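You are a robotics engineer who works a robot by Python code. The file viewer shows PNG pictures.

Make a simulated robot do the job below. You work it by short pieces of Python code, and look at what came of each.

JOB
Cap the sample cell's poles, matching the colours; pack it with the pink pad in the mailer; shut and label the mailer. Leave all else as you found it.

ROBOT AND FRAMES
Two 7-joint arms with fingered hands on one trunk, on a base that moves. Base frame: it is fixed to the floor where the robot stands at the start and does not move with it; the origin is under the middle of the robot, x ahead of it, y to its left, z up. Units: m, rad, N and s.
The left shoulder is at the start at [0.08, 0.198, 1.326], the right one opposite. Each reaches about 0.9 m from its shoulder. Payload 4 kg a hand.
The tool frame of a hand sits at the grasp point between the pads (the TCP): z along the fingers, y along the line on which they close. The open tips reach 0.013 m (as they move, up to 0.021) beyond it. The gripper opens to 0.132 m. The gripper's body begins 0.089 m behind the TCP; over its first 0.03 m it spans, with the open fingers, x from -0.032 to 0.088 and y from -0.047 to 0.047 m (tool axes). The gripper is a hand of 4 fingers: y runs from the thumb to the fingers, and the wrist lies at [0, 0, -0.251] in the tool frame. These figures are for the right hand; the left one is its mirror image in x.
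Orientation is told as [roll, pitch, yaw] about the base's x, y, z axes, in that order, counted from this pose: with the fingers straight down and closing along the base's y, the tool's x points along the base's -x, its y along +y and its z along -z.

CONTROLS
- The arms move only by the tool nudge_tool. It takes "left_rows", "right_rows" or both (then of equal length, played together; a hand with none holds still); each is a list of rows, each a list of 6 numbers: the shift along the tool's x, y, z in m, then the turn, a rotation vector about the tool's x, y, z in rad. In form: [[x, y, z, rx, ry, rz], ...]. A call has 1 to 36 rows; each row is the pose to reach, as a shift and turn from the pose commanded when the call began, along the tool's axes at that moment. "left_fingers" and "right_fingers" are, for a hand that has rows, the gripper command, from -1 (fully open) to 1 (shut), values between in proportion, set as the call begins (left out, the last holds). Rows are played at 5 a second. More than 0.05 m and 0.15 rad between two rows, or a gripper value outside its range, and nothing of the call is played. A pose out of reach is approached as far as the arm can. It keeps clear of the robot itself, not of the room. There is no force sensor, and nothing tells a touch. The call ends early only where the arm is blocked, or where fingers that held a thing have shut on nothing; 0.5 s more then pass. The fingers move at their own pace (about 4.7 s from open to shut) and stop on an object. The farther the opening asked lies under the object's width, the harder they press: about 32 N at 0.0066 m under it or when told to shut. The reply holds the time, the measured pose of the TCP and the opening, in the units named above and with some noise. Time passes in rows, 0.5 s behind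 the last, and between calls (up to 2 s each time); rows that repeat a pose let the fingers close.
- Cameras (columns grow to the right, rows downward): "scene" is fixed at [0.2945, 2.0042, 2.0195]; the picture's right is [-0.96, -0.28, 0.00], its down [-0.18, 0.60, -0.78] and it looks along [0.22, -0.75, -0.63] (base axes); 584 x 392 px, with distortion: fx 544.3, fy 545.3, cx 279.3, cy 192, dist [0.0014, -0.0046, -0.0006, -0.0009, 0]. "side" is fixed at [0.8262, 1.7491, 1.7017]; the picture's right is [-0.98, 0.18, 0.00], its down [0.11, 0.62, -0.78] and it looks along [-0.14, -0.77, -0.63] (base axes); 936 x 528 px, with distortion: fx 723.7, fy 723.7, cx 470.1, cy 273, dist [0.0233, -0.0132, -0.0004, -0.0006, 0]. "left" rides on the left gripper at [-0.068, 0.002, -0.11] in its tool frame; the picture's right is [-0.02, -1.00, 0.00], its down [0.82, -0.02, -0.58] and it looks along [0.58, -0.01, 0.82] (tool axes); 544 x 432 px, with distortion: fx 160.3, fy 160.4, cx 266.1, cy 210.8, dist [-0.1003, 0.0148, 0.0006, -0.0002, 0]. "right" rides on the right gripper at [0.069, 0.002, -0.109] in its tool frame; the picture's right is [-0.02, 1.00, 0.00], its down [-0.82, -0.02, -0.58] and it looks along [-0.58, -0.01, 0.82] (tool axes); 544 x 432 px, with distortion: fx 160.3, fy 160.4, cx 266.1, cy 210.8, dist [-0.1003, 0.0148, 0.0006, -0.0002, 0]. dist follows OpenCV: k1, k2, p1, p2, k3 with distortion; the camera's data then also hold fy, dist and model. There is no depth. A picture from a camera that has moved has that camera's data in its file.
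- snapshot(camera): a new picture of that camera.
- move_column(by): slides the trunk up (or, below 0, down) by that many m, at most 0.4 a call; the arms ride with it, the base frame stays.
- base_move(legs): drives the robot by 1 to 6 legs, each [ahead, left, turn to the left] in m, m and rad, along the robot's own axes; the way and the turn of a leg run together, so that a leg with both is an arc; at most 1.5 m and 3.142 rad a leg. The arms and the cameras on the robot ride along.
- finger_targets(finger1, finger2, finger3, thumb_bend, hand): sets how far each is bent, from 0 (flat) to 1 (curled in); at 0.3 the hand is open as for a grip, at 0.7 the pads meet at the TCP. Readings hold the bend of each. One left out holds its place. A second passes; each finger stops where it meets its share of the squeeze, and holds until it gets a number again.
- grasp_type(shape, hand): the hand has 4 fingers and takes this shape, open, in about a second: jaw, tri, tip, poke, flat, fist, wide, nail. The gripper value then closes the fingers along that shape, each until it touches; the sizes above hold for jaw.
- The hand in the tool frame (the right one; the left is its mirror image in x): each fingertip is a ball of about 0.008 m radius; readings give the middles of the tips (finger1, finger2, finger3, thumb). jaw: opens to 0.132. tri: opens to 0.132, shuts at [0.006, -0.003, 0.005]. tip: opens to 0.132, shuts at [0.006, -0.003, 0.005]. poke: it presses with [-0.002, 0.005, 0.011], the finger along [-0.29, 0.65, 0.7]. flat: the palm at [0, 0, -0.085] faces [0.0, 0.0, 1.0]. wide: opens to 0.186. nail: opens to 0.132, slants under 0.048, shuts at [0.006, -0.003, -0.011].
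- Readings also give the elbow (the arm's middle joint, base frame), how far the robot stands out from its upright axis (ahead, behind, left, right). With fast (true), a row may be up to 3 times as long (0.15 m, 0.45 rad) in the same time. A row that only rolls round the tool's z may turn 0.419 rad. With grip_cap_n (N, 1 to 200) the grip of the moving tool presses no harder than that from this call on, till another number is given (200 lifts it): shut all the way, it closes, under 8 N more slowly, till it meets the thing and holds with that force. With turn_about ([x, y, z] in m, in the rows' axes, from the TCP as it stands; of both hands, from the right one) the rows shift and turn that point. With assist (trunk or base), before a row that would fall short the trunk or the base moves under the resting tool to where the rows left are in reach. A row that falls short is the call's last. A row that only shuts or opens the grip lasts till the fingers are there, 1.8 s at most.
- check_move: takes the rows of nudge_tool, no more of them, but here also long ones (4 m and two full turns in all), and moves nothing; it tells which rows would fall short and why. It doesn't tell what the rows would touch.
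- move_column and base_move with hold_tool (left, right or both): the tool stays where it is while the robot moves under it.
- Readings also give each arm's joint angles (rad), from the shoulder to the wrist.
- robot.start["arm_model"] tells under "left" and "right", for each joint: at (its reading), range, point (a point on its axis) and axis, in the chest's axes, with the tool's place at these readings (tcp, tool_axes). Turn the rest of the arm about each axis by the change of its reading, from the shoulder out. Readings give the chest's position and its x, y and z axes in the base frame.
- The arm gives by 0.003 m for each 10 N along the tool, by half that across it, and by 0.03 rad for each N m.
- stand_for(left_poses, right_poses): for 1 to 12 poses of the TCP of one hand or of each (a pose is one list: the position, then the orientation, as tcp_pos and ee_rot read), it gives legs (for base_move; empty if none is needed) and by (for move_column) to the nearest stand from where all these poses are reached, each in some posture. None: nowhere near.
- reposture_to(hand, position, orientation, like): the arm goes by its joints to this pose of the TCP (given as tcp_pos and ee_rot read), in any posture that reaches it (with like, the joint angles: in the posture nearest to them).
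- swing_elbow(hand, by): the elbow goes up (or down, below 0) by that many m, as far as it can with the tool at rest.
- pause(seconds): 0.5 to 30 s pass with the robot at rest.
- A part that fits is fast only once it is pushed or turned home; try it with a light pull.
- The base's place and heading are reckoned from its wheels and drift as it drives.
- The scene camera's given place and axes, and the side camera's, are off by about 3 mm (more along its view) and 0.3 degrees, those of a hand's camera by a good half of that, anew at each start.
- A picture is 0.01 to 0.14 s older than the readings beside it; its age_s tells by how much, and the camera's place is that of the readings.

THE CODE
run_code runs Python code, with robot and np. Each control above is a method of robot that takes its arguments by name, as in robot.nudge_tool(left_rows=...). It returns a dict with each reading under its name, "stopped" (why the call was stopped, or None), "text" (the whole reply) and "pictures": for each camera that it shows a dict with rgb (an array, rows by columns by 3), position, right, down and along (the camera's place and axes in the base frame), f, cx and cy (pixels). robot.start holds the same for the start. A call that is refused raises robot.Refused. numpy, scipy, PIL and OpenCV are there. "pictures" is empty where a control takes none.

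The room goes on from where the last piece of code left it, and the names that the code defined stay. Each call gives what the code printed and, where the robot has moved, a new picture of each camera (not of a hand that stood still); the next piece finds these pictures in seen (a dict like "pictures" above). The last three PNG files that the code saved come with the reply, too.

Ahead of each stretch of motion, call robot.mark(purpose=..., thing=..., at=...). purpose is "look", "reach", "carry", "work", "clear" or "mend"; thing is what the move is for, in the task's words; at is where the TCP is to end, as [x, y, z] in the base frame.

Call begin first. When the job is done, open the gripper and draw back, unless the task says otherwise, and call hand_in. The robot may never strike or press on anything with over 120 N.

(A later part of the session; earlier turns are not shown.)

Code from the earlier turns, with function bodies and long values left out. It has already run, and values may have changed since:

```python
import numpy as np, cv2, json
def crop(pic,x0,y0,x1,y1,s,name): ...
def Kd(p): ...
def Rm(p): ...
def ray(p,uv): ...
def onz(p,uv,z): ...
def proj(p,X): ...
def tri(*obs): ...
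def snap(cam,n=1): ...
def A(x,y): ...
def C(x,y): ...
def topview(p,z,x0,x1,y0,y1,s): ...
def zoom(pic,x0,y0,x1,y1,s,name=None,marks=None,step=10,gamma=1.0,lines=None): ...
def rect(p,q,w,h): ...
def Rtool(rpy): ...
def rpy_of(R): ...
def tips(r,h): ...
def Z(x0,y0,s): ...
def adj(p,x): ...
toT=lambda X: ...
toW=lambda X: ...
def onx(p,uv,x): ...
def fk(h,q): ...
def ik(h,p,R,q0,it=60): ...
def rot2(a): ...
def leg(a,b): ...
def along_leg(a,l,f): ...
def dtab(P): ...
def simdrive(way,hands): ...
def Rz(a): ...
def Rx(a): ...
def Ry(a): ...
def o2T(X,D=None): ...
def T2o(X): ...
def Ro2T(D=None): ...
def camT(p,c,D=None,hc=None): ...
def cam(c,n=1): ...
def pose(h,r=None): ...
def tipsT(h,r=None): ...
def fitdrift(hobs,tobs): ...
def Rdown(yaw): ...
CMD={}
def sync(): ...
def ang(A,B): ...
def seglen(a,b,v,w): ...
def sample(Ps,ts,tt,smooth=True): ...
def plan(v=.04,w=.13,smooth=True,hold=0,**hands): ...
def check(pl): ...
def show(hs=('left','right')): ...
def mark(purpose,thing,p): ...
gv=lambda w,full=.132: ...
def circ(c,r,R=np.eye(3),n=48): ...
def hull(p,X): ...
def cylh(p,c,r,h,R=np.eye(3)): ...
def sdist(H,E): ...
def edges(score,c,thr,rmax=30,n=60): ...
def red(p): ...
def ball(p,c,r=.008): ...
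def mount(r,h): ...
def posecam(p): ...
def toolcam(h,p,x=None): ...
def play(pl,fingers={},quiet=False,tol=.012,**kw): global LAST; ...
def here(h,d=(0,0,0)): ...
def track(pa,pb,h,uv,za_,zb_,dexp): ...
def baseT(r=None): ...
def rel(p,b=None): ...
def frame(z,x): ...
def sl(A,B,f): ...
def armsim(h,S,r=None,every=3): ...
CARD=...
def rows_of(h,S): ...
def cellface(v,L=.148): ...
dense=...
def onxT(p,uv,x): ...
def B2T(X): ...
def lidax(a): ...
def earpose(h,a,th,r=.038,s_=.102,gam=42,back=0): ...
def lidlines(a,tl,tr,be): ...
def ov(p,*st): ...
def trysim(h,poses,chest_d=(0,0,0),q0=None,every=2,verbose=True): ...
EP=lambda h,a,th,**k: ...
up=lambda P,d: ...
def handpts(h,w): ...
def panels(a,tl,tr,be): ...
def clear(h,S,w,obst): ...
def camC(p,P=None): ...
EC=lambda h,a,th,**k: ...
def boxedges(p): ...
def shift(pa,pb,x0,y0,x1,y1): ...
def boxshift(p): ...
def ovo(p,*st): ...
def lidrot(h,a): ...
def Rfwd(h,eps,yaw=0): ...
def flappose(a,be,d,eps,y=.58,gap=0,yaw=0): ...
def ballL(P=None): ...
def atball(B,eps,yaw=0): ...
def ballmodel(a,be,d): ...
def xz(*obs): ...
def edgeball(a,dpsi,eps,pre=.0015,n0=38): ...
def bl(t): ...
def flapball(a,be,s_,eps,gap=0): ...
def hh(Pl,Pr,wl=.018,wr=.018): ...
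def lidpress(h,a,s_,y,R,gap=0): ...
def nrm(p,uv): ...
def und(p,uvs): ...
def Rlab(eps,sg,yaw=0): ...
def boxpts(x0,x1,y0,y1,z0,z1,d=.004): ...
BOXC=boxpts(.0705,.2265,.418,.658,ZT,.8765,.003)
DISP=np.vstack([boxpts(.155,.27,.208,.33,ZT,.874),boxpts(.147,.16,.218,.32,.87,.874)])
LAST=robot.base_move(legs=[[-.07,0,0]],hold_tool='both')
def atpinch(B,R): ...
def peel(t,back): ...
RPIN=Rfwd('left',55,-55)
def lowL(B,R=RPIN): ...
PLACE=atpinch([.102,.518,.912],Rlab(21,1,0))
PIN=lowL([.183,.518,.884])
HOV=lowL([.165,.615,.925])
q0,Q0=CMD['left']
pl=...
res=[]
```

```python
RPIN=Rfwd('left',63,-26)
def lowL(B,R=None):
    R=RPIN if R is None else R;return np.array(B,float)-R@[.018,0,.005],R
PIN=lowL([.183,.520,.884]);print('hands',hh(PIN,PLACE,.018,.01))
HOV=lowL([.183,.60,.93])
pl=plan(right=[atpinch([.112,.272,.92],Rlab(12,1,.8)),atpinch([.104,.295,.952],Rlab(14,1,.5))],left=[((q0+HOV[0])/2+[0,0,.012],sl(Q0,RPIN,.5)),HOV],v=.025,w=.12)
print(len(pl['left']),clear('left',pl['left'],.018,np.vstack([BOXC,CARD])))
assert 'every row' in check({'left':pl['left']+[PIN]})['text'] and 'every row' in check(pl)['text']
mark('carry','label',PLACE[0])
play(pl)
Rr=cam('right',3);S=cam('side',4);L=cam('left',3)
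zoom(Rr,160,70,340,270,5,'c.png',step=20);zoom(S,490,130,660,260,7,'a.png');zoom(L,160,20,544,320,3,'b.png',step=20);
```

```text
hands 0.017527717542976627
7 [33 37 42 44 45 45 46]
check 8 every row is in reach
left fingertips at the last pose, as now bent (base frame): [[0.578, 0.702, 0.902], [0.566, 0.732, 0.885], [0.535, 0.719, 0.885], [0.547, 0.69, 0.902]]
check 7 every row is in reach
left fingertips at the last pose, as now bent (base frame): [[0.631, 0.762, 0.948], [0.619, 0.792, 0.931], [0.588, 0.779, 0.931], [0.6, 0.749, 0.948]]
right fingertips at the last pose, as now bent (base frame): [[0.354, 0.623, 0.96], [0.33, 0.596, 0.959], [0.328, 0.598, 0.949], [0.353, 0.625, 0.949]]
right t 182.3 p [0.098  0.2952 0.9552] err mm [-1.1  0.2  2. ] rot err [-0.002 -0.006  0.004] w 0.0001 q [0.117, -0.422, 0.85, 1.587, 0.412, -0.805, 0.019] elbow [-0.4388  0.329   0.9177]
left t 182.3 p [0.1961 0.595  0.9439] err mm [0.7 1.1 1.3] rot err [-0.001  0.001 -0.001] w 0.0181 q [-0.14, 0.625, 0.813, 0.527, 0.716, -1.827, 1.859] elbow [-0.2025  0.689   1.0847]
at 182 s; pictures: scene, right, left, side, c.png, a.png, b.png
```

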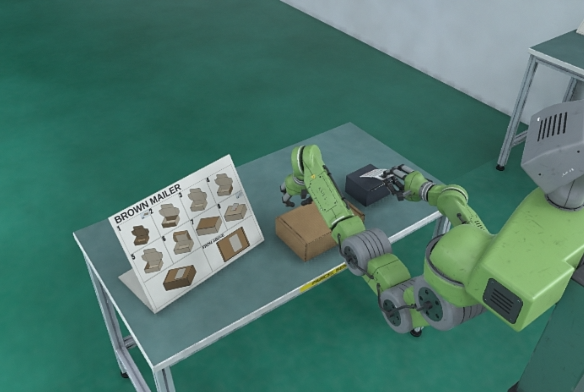

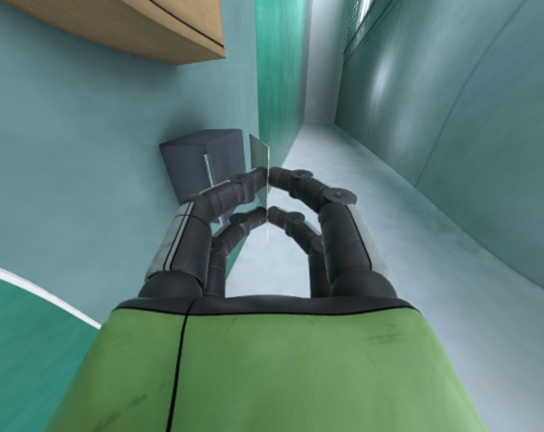

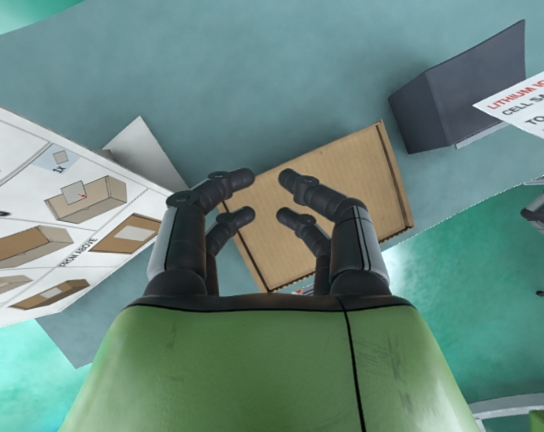

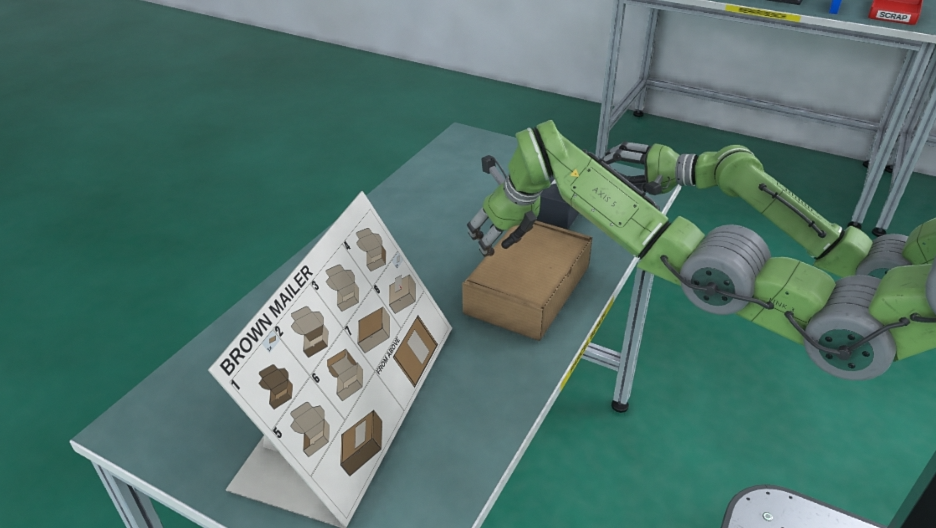

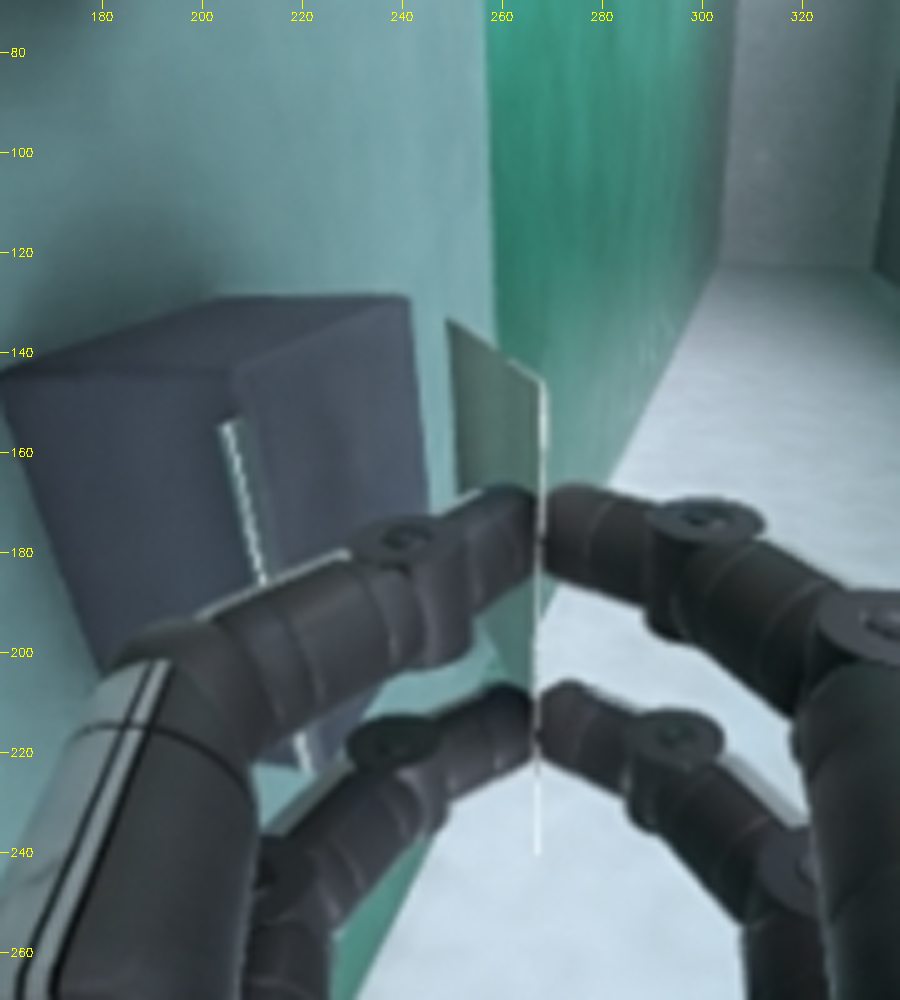

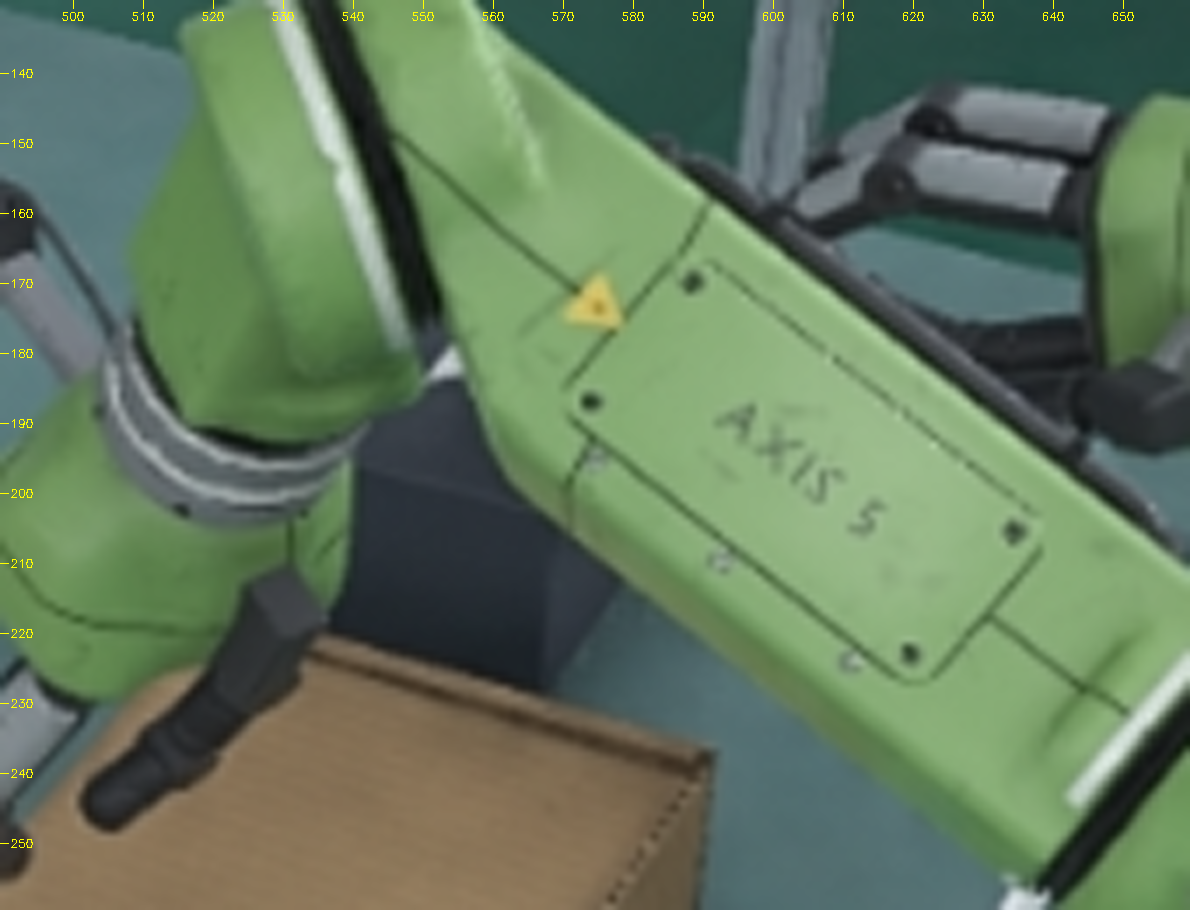

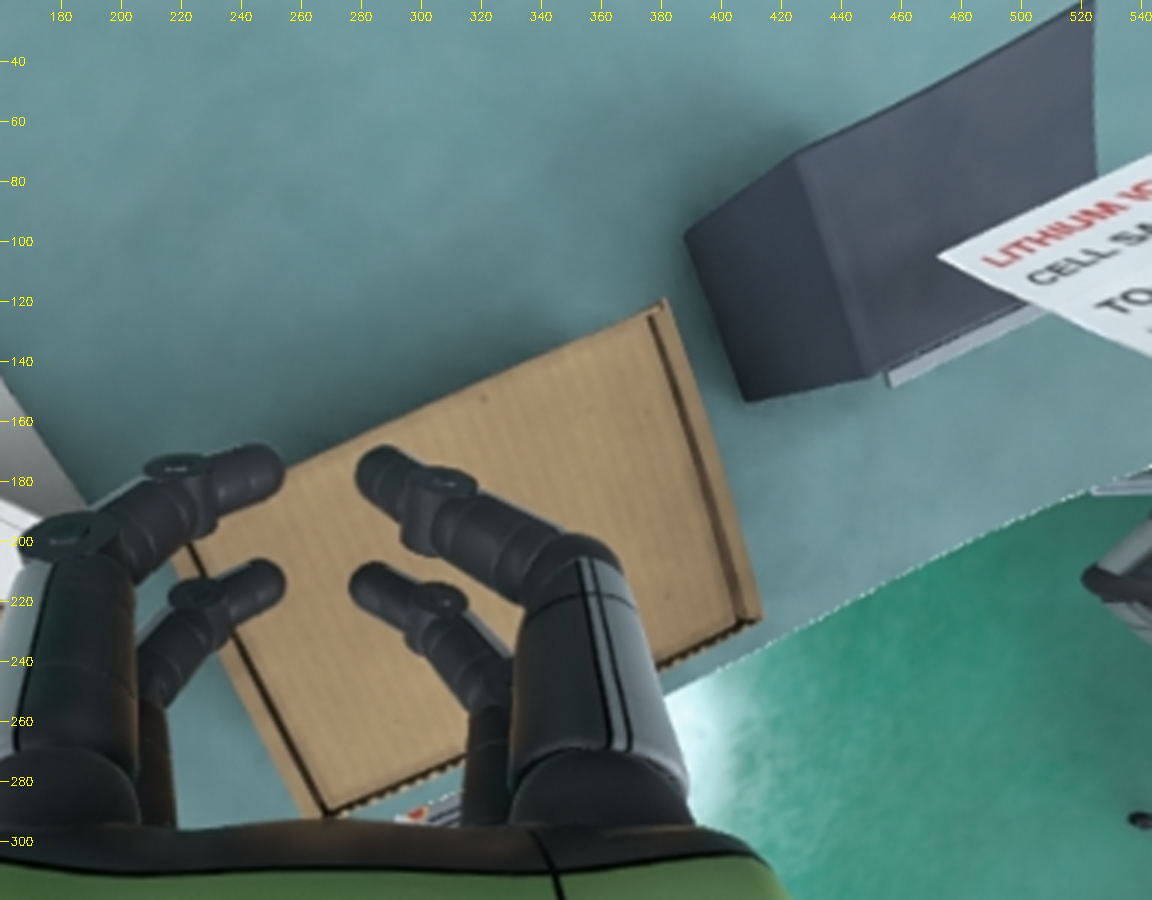

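```python
z=Z(160,20,3)
for k,uv in(('BR',z(666,298)),('FR',z(763,620)),('FL',z(308,822))): print(k,onz(L,uv,.876))
zr=Z(160,70,5)
print('label BL',tri((L,z(937,256)),(Rr,zr(446,317))))
HP=atpinch([.099,.518,.944],Rlab(14,1,0))
pl=plan(right=[atpinch([.101,.47,.955],Rlab(14,1,.1)),HP],v=[.03,.02])
print(len(pl['right']),clear('right',pl['right'],.0,np.vstack([BOXC,DISP])),[round(float(hh(CMD['left'],P,.018,0)),3) for P in pl['right']])
assert 'every row' in check(pl)['text']
play(pl)
Rr=cam('right',3);S=cam('side',4);L=cam('left',3);C_=cam('scene',4)
zoom(Rr,120,0,340,300,4,'c.png',step=20);zoom(S,455,195,625,345,7,'a.png');zoom(L,200,100,460,320,5,'b.png',step=20);
```

```text
BR [0.2239 0.4213 0.876 ]
FR [0.0717 0.4232 0.876 ]
FL [0.0754 0.6558 0.876 ]
label BL (array([0.1957, 0.3319, 0.9068]), [0.0009861340049474015, 0.0009861340049472165])
9 [77 55 43 42 42 42 41 38 33] [0.201, 0.172, 0.146, 0.123, 0.099, 0.079, 0.061, 0.047, 0.039]
check 9 every row is in reach
right fingertips at the last pose, as now bent (base frame): [[0.498, 0.793, 0.952], [0.474, 0.766, 0.951], [0.472, 0.768, 0.941], [0.498, 0.795, 0.941]]
right t 184.6 p [0.0912 0.5197 0.9479] err mm [-3.   1.7  2.7] rot err [0.003 0.001 0.008] w 0.0001 q [-0.532, -0.258, 0.784, 1.463, -0.452, -0.972, 0.923] elbow [-0.4091  0.3693  0.9185]
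at 185 s; pictures: scene, right, side, c.png, a.png, b.png
```

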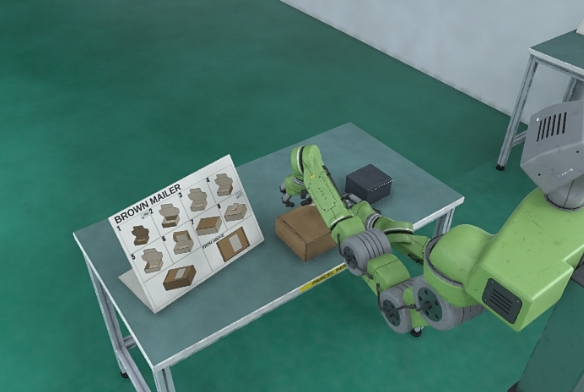

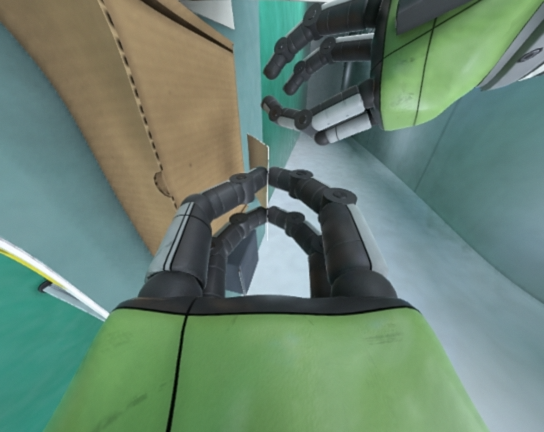

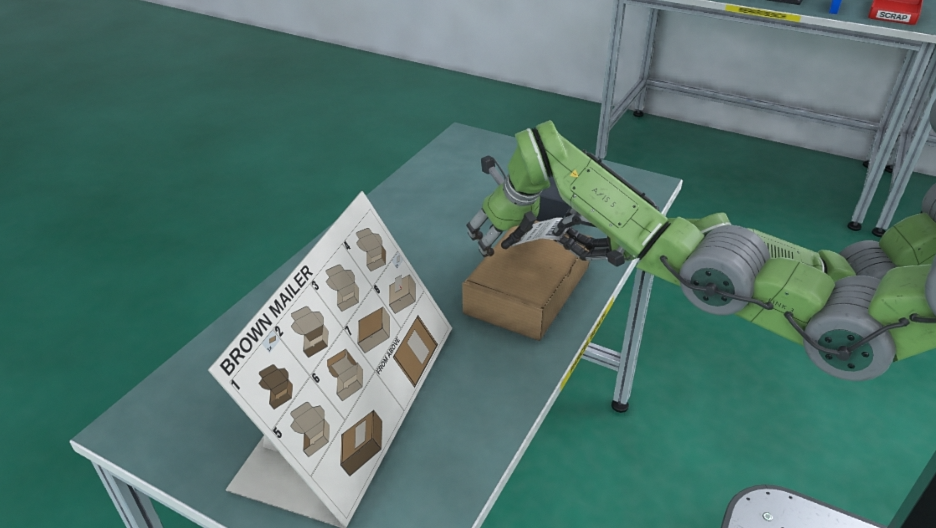

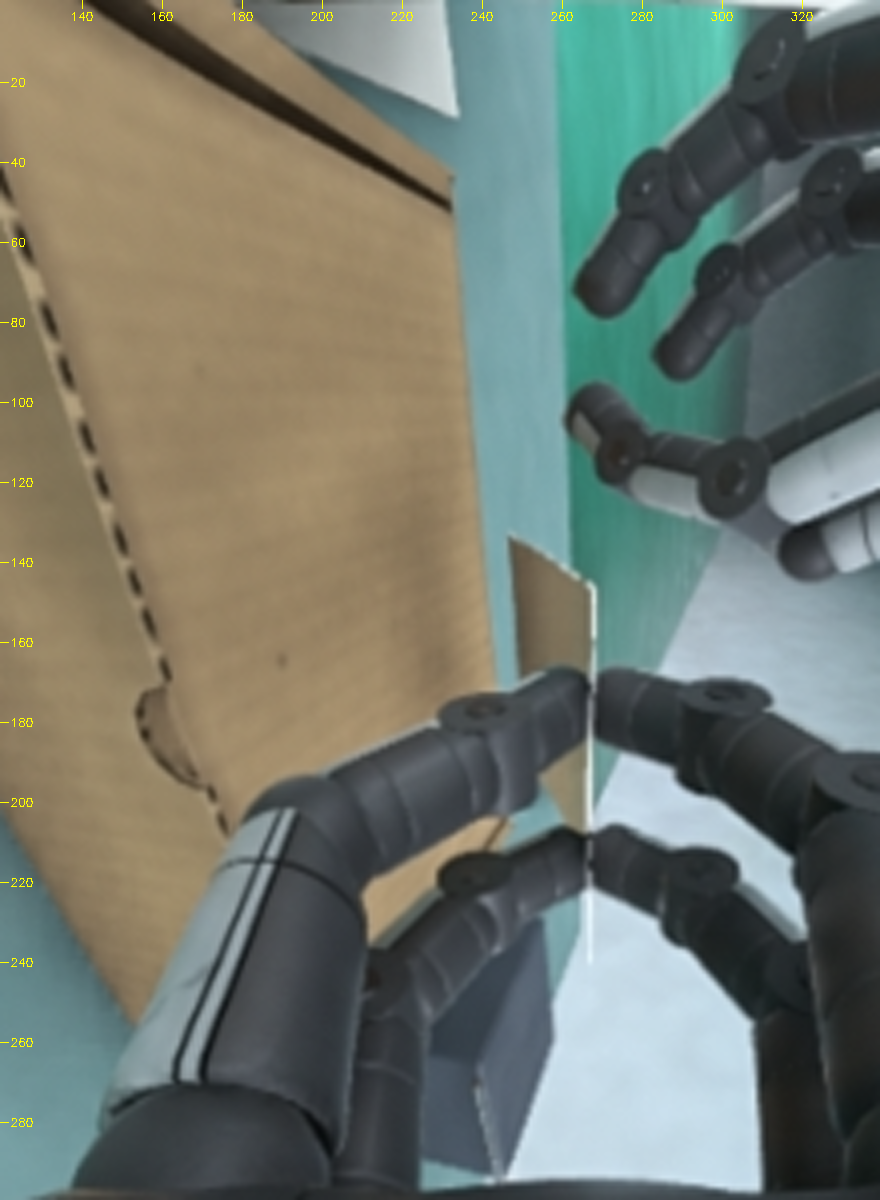

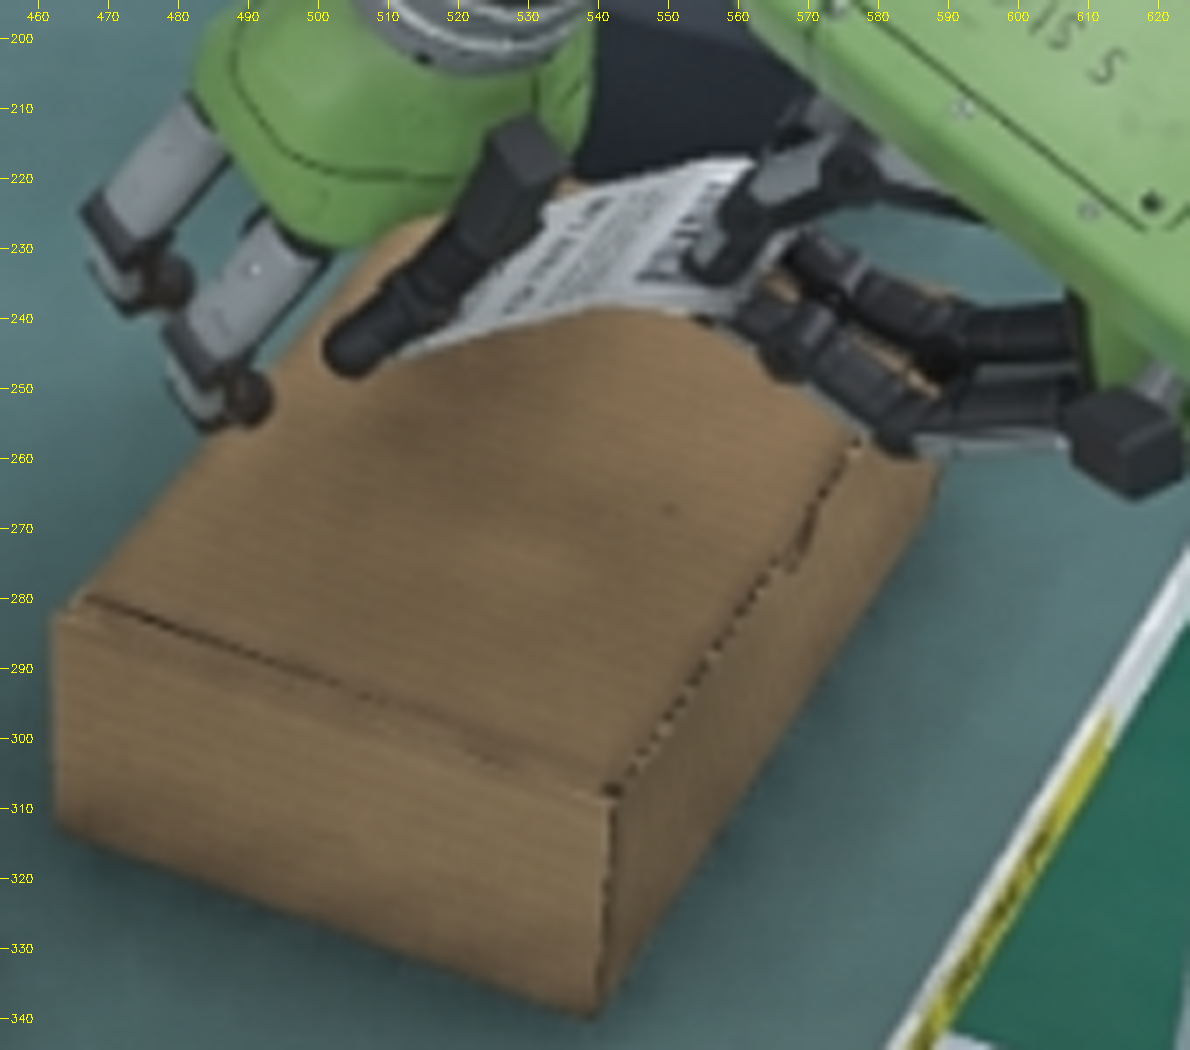

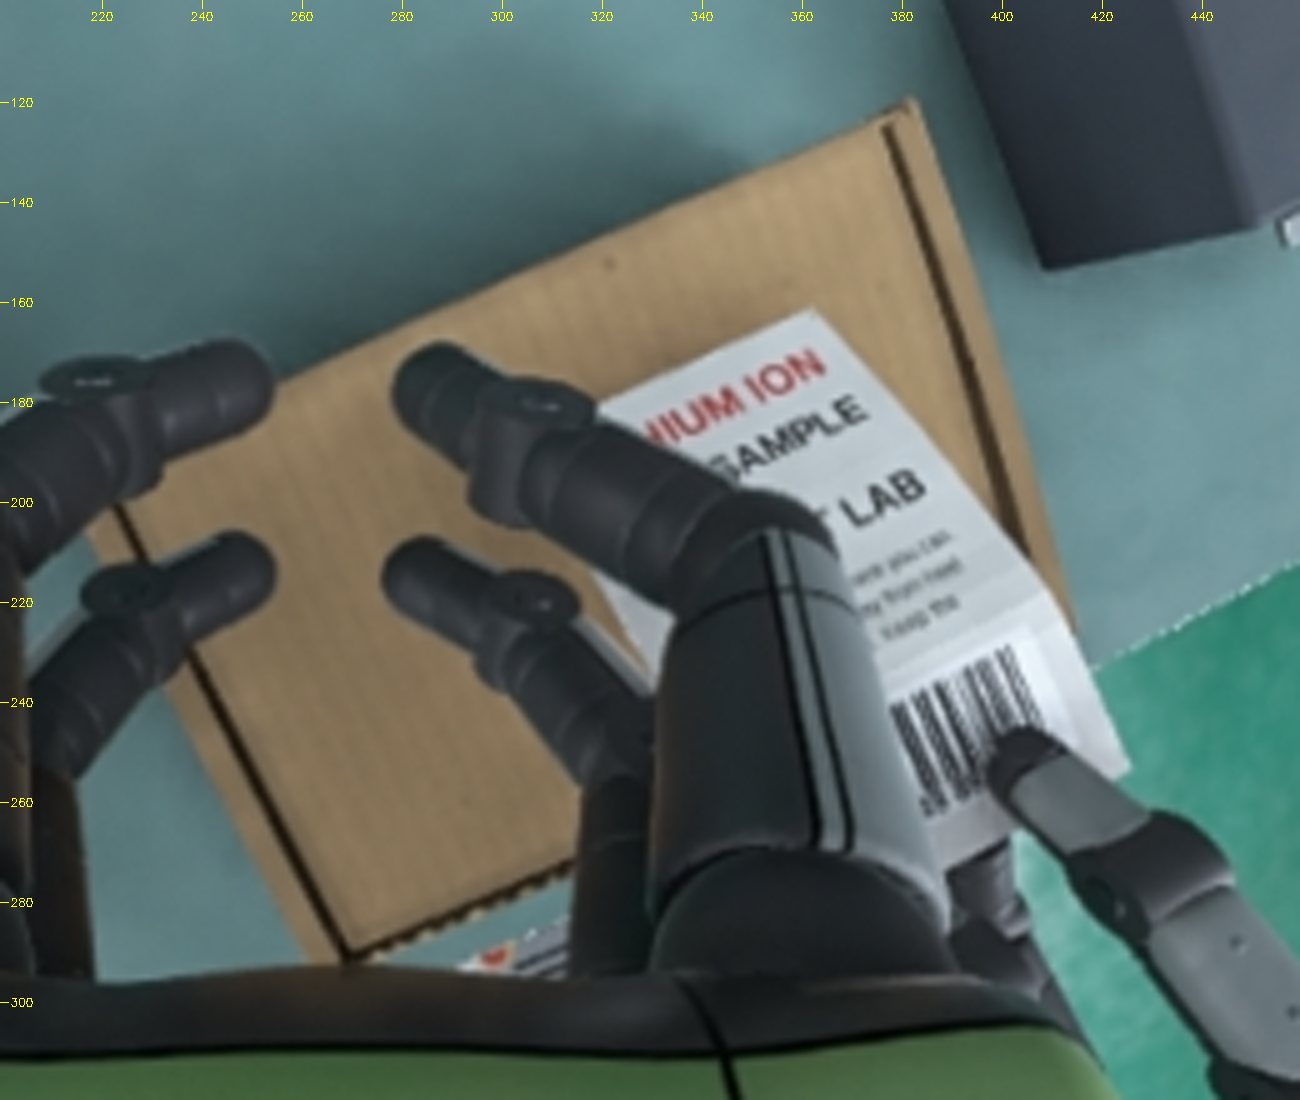

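```python
z=Z(200,100,5);zr=Z(120,0,4);zs=Z(455,195,7)
bx={k:onz(L,uv,.876) for k,uv in(('BR',z(914,96)),('FR',Z(160,20,3)(763,620)),('lidFL',z(349,958)),('lidBR',z(884,118)),('back',z(290,378)),('gapL',z(122,512)),('gapR',z(1015,535)))}
for k,v in bx.items(): print(k,v)
o,v=ray(Rr,zr(509,533));p,R=pose('right')
for xx in(.035,.037,.039):
    t=(xx-(o-p)@R[:,0])/(v@R[:,0]);print('BL via right',o+v*t)
for zz in(.895,.898,.901):
    print(zz,'BR',onz(L,z(811,306),zz),'edge',onz(L,z(597,402),zz))
pin=p+R@[0,0,.005];print('pinch',pin)
print('FR',onz(L,z(1133,768),pin[2]+.002),'kink',onz(L,z(1047,588),pin[2]-.005))
print('side: FL',onz(S,zs(735,313),pin[2]+.002),'kink',onz(S,zs(605,303),pin[2]-.005),'BL',onz(S,zs(385,361),.898))
print('side box FL',onz(S,zs(615,801),.876),'BL',onz(S,zs(50,617),.876))
print('right cam: box BL',onz(Rr,zr(455,176),.877),'notch',onz(Rr,zr(166,685),.875),onz(Rr,zr(206,786),.875))
print('left tips by right cam',[tri((Rr,a_),(S,b_))[0] for a_,b_ in((zr(603,288),zs(248,402)),(zr(594,410),zs(352,349)))],tipsT('left'))
```

```text
BR [0.2236 0.4199 0.876 ]
FR [0.0718 0.4232 0.876 ]
lidFL [0.0759 0.6449 0.876 ]
lidBR [0.2215 0.43   0.876 ]
back [0.2228 0.5932 0.876 ]
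gapL [0.211  0.6446 0.876 ]
gapR [0.1065 0.4322 0.876 ]
BL via right [0.188  0.5556 0.8997]
BL via right [0.1757 0.5575 0.9043]
BL via right [0.1634 0.5594 0.9089]
0.895 BR [0.1879 0.4789 0.895 ] edge [0.1883 0.5333 0.895 ]
0.898 BR [0.1882 0.4808 0.898 ] edge [0.1886 0.5343 0.898 ]
0.901 BR [0.1885 0.4827 0.901 ] edge [0.1889 0.5353 0.901 ]
pinch [0.096  0.5197 0.9467]
FR [0.0901 0.48   0.9487] kink [0.1275 0.4823 0.9417]
side: FL [0.0901 0.5512 0.9487] kink [0.124  0.5538 0.9417] BL [0.1867 0.5491 0.898 ]
side box FL [0.0708 0.6565 0.876 ] BL [0.226  0.6608 0.876 ]
right cam: box BL [0.2242 0.6552 0.877 ] notch [0.0707 0.549  0.875 ] [0.071  0.5277 0.875 ]
left tips by right cam [array([0.1922, 0.6182, 0.9291]), array([0.178 , 0.5884, 0.9302])] [[0.2195 0.6036 0.9465]
 [0.191  0.6179 0.93  ]
 [0.1765 0.5872 0.9302]
 [0.2048 0.5727 0.946 ]]
at 185 s; pictures: none, as the robot has not moved
```

```python
off=np.array([.001,0,-.0015])
A1=atpinch(np.array([.1125,.5182,.935])+off,Rlab(15,1,-.3))
A2=atpinch(np.array([.1125,.5182,.9255])+off,Rlab(16,1,-.3))
A3=atpinch(np.array([.1065,.5182,.915])+off,Rlab(24,1,-.3))
A4=atpinch(np.array([.1045,.5182,.9055])+off,Rlab(33,1,-.3))
Lw=[lowL([.184,.595,.928]),lowL([.185,.585,.925]),lowL([.185,.548,.914]),lowL([.185,.522,.899])]
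pl=plan(right=[A1,A2,A3,A4],left=Lw,v=[.008,.005,.013,.012],w=.06)
print(len(pl['right']),clear('right',pl['right'],.0,BOXC),[round(float(hh(a,b,.018,0)),3) for a,b in zip(pl['left'],pl['right'])])
t=check(pl)['text'];print(t[:120]);assert 'every row' in t
# room between the two forearms
def armpts(h,P):
    q=trysim(h,[P],verbose=False)[-1][:7];c=o2T(LAST['chest position']);Rc=Ro2T()@np.array(LAST['chest axes']).T
    J=fk(h,q)[2]@Rc.T+c;return dense(np.vstack([J[3],J[5],P[0]+P[1]@[0,0,-.15]]),12)
a_,b_=armpts('left',Lw[-1]),armpts('right',A4);print('axis gap',np.linalg.norm(a_[:,None]-b_[None],axis=2).min())
```

```text
10 [26 20 16 12 11 12 12 10  8  6] [0.033, 0.029, 0.029, 0.028, 0.026, 0.025, 0.028, 0.026, 0.024, 0.021]
check 10 every row is in reach
left fingertips at the last pose, as now bent (base frame): [[0.581, 0.703, 0.917], [0.569, 0.732, 0.9], [0.537, 0.719, 0.9], [0.549, 0.69, 0.917]]
right fingertips at the last pose, as now bent (base frame): [[0.505, 0.787, 0.912], [0.481, 0.761, 0.911], [0.476, 0.765, 0.902], [0.502, 0.791, 0.902]]
every row is in reach
left fingertips at the last pose, as now bent (base frame): [[0.581, 0.703, 0.917], [0.569, 0.732,
axis gap 0.11744700453795918
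at 185 s; pictures: scene, side
```

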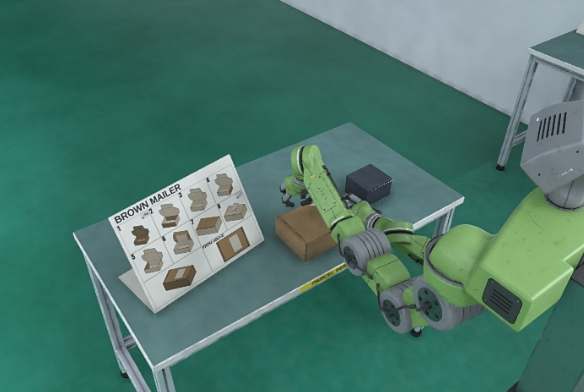

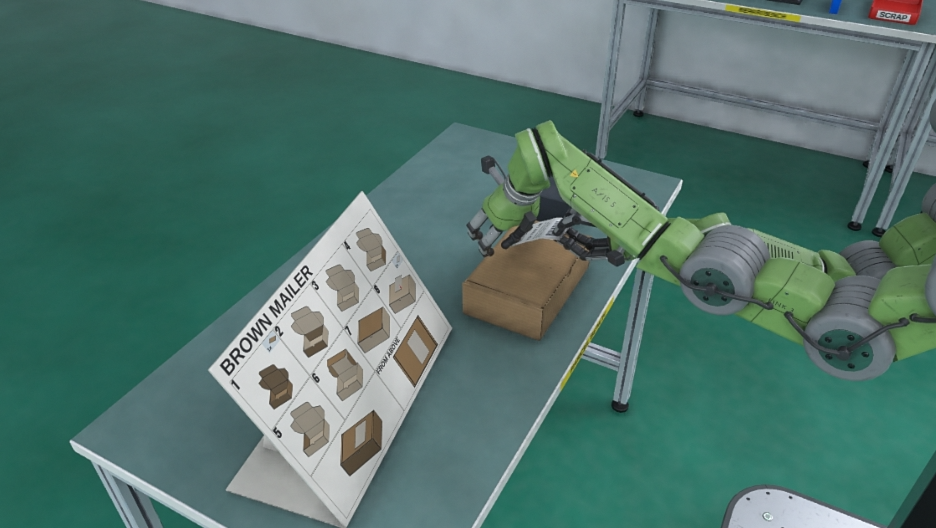

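```python
for th,h_ in((33,.9055),(28,.9075),(24,.910)):
  A=atpinch(np.array([.1055,.5182,h_])+off,Rlab(th,1,-.3));b_=armpts('right',A)
  for e,yw,ro in((63,-26,0),(62,-42,0),(58,-50,0),(58,-45,-20),(55,-50,-25),(52,-55,-30)):
    R=Rfwd('left',e,yw)@Rz(np.radians(ro))
    t=np.array([[x,y,.005] for x in(-.018,.018) for y in(-.017,.017)])@R.T
    lo=t[t[:,2]<t[:,2].min()+.001].mean(0)
    P=(np.array([.186,.526,.883])-lo,R)
    a_=armpts('left',P)
    print(th,e,yw,ro,'arms',round(np.linalg.norm(a_[:,None]-b_[None],axis=2).min(),3),'hands',round(hh(P,A,.018,.008),3),'j4',trysim('left',[P],verbose=False)[-1][3].round(2),'box',clear('right',[A],0,BOXC))
```

```text
33 63 -26 0 arms 0.115 hands 0.014 j4 0.49 box [6]
33 62 -42 0 arms 0.133 hands 0.009 j4 0.48 box [6]
33 58 -50 0 arms 0.144 hands 0.007 j4 0.51 box [6]
33 58 -45 -20 arms 0.132 hands 0.01 j4 0.5 box [6]
33 55 -50 -25 arms 0.142 hands 0.009 j4 0.51 box [6]
33 52 -55 -30 arms 0.152 hands 0.009 j4 0.5 box [6]
28 63 -26 0 arms 0.125 hands 0.017 j4 0.49 box [6]
28 62 -42 0 arms 0.141 hands 0.011 j4 0.48 box [6]
28 58 -50 0 arms 0.151 hands 0.009 j4 0.51 box [6]
28 58 -45 -20 arms 0.14 hands 0.012 j4 0.5 box [6]
28 55 -50 -25 arms 0.149 hands 0.013 j4 0.51 box [6]
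28 52 -55 -30 arms 0.159 hands 0.013 j4 0.5 box [6]
24 63 -26 0 arms 0.134 hands 0.018 j4 0.49 box [6]
24 62 -42 0 arms 0.149 hands 0.011 j4 0.48 box [6]
24 58 -50 0 arms 0.157 hands 0.011 j4 0.51 box [6]
24 58 -45 -20 arms 0.147 hands 0.014 j4 0.5 box [6]
24 55 -50 -25 arms 0.155 hands 0.014 j4 0.51 box [6]
24 52 -55 -30 arms 0.164 hands 0.014 j4 0.5 box [6]
at 185 s; pictures: none, as the robot has not moved
```

```python
RP0=CMD['left'][1];RPIN=Rfwd('left',62,-34)
A3=atpinch(np.array([.1068,.5182,.9165])+off,Rlab(21,1,-.3))
A4=atpinch(np.array([.1045,.5182,.9090])+off,Rlab(26,1,-.3))
Lw=[lowL([.185,.597,.928],sl(RP0,RPIN,.2)),lowL([.186,.588,.925],sl(RP0,RPIN,.45)),lowL([.188,.555,.914],sl(RP0,RPIN,.75)),lowL([.188,.531,.899])]
pl=plan(right=[A1,A2,A3,A4],left=Lw,v=[.008,.005,.013,.012],w=.06)
print(len(pl['right']),clear('right',pl['right'],.0,BOXC),[round(float(hh(a,b,.018,0)),3) for a,b in zip(pl['left'],pl['right'])])
assert 'every row' in check(pl)['text']
mark('carry','label',A4[0])
play(pl)
Rr=cam('right',3);S=cam('side',4);L=cam('left',3)
zoom(Rr,140,20,360,300,4,'c.png',step=20);zoom(S,455,195,625,345,7,'a.png');zoom(L,120,100,420,340,4,'b.png',step=20);
```

```text
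10 [26 21 16 13 10 11 12 10  8  6] [0.034, 0.031, 0.031, 0.03, 0.027, 0.026, 0.026, 0.028, 0.027, 0.024]
check 10 every row is in reach
left fingertips at the last pose, as now bent (base frame): [[0.586, 0.704, 0.917], [0.578, 0.735, 0.9], [0.545, 0.726, 0.9], [0.553, 0.696, 0.917]]
right fingertips at the last pose, as now bent (base frame): [[0.504, 0.788, 0.916], [0.48, 0.761, 0.915], [0.476, 0.765, 0.905], [0.502, 0.791, 0.905]]
right t 187.1 p [0.0994 0.5189 0.9105] err mm [-1.6  0.7  0.8] rot err [-0.003 -0.002  0.003] w 0.0001 q [-0.506, -0.195, 0.836, 1.349, -0.229, -1.168, 0.871] elbow [-0.3871  0.3769  0.9282]
left t 187.1 p [0.1979 0.5251 0.9141] err mm [-1.3  1.7  2.2] rot err [-0.003 -0.002 -0.002] w 0.0181 q [-0.23, 0.696, 0.677, 0.492, 0.677, -1.677, 1.728] elbow [-0.1981  0.6589  1.0817]
at 187 s; pictures: scene, right, left, side, c.png, a.png, b.png
```

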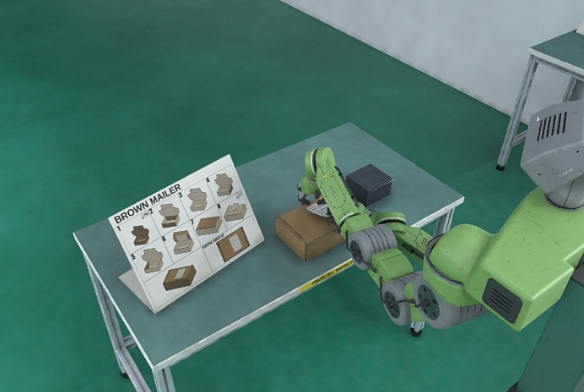

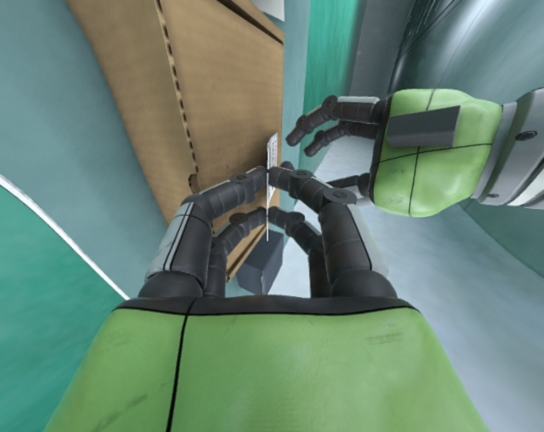

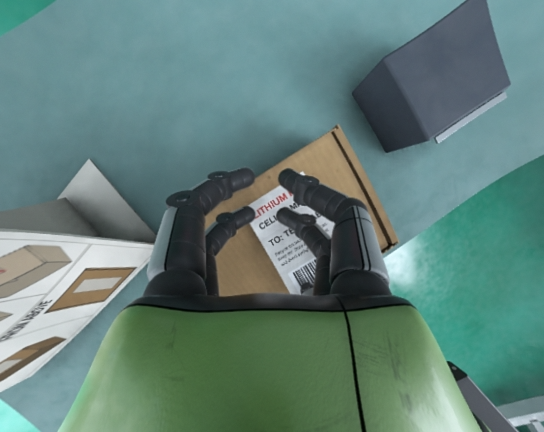

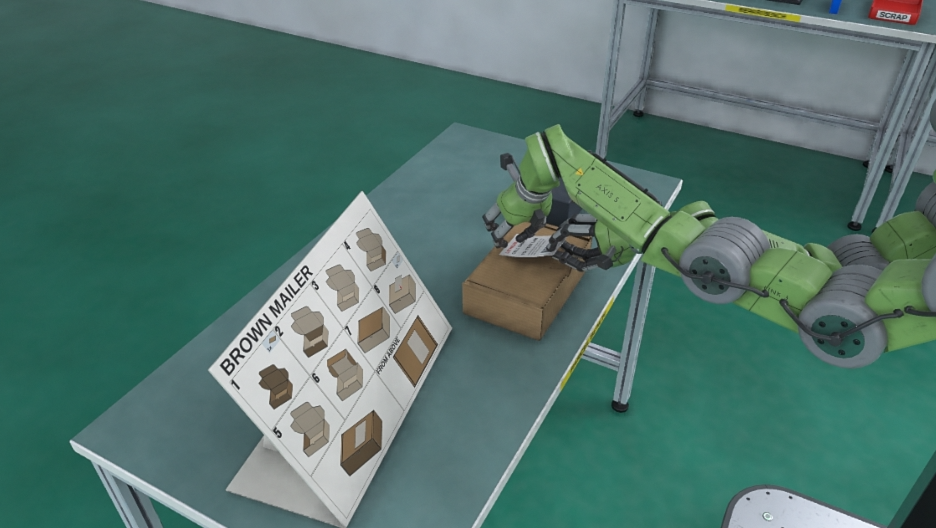

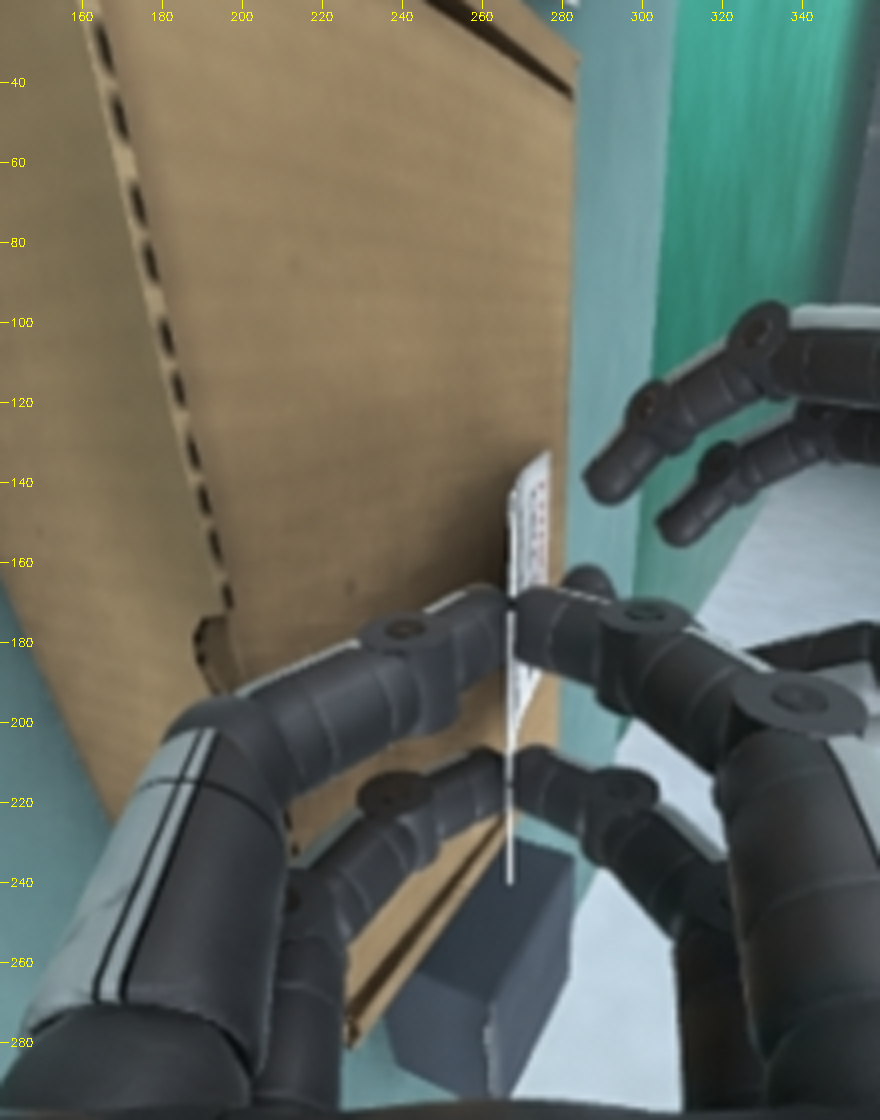

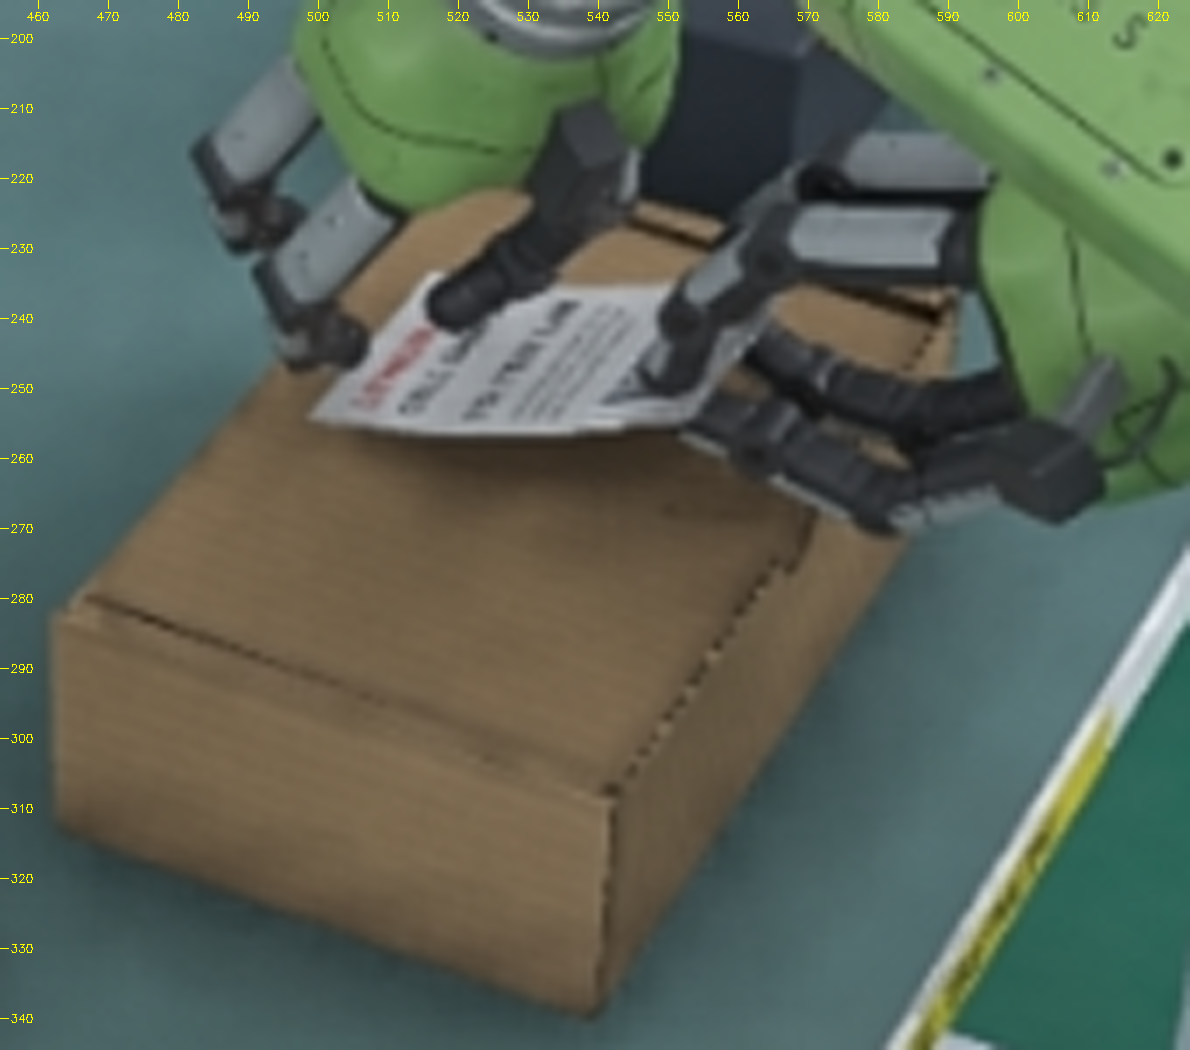

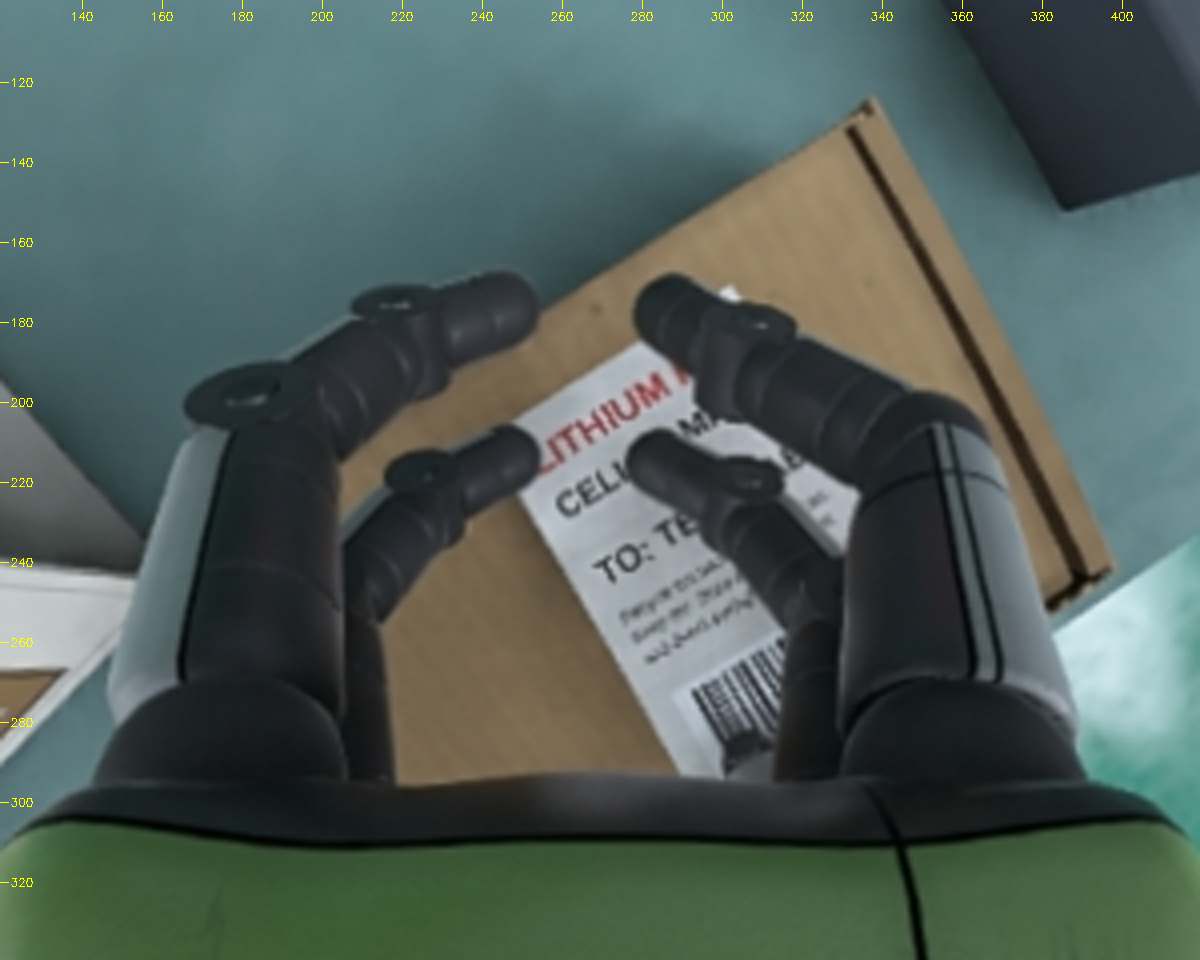

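```python
z=Z(120,100,4);zs=Z(455,195,7)
for k,uv in(('boxBR',(874,96)),('boxFR',(1117,570)),('lidBR',(845,120)),('back',(545,306)),('back2',(345,436)),('labBR',(733,284)),('labedge',(640,341)),('labedge2',(512,420)),('labL',(515,492))): print(k,onz(L,z(*uv),.876))
for k,uv in(('labBL',(305,419)),('labBR',(431,270)),('boxBL',(50,617)),('back',(277,365)),('boxFL',(615,801)),('lidBL',(82,597)),('lidFR',(938,320))): print(k,onz(S,zs(*uv),.876))
print(tipsT('left'))
```

```text
boxBR [0.2245 0.4214 0.876 ]
boxFR [0.0731 0.4225 0.876 ]
lidBR [0.2231 0.4315 0.876 ]
back [0.2242 0.5226 0.876 ]
back2 [0.2249 0.5853 0.876 ]
labBR [0.203  0.4789 0.876 ]
labedge [0.2036 0.5069 0.876 ]
labedge2 [0.2044 0.5459 0.876 ]
labL [0.1881 0.5557 0.876 ]
labBL [0.2065 0.5557 0.876 ]
labBR [0.2065 0.4783 0.876 ]
boxBL [0.226  0.6608 0.876 ]
back [0.224  0.5379 0.876 ]
boxFL [0.0708 0.6565 0.876 ]
lidBL [0.2227 0.6498 0.876 ]
lidFR [0.0743 0.4333 0.876 ]
[[0.2221 0.5288 0.9185]
 [0.1962 0.5468 0.9014]
 [0.1775 0.5184 0.9015]
 [0.2032 0.5003 0.918 ]]
at 187 s; pictures: none, as the robot has not moved
```

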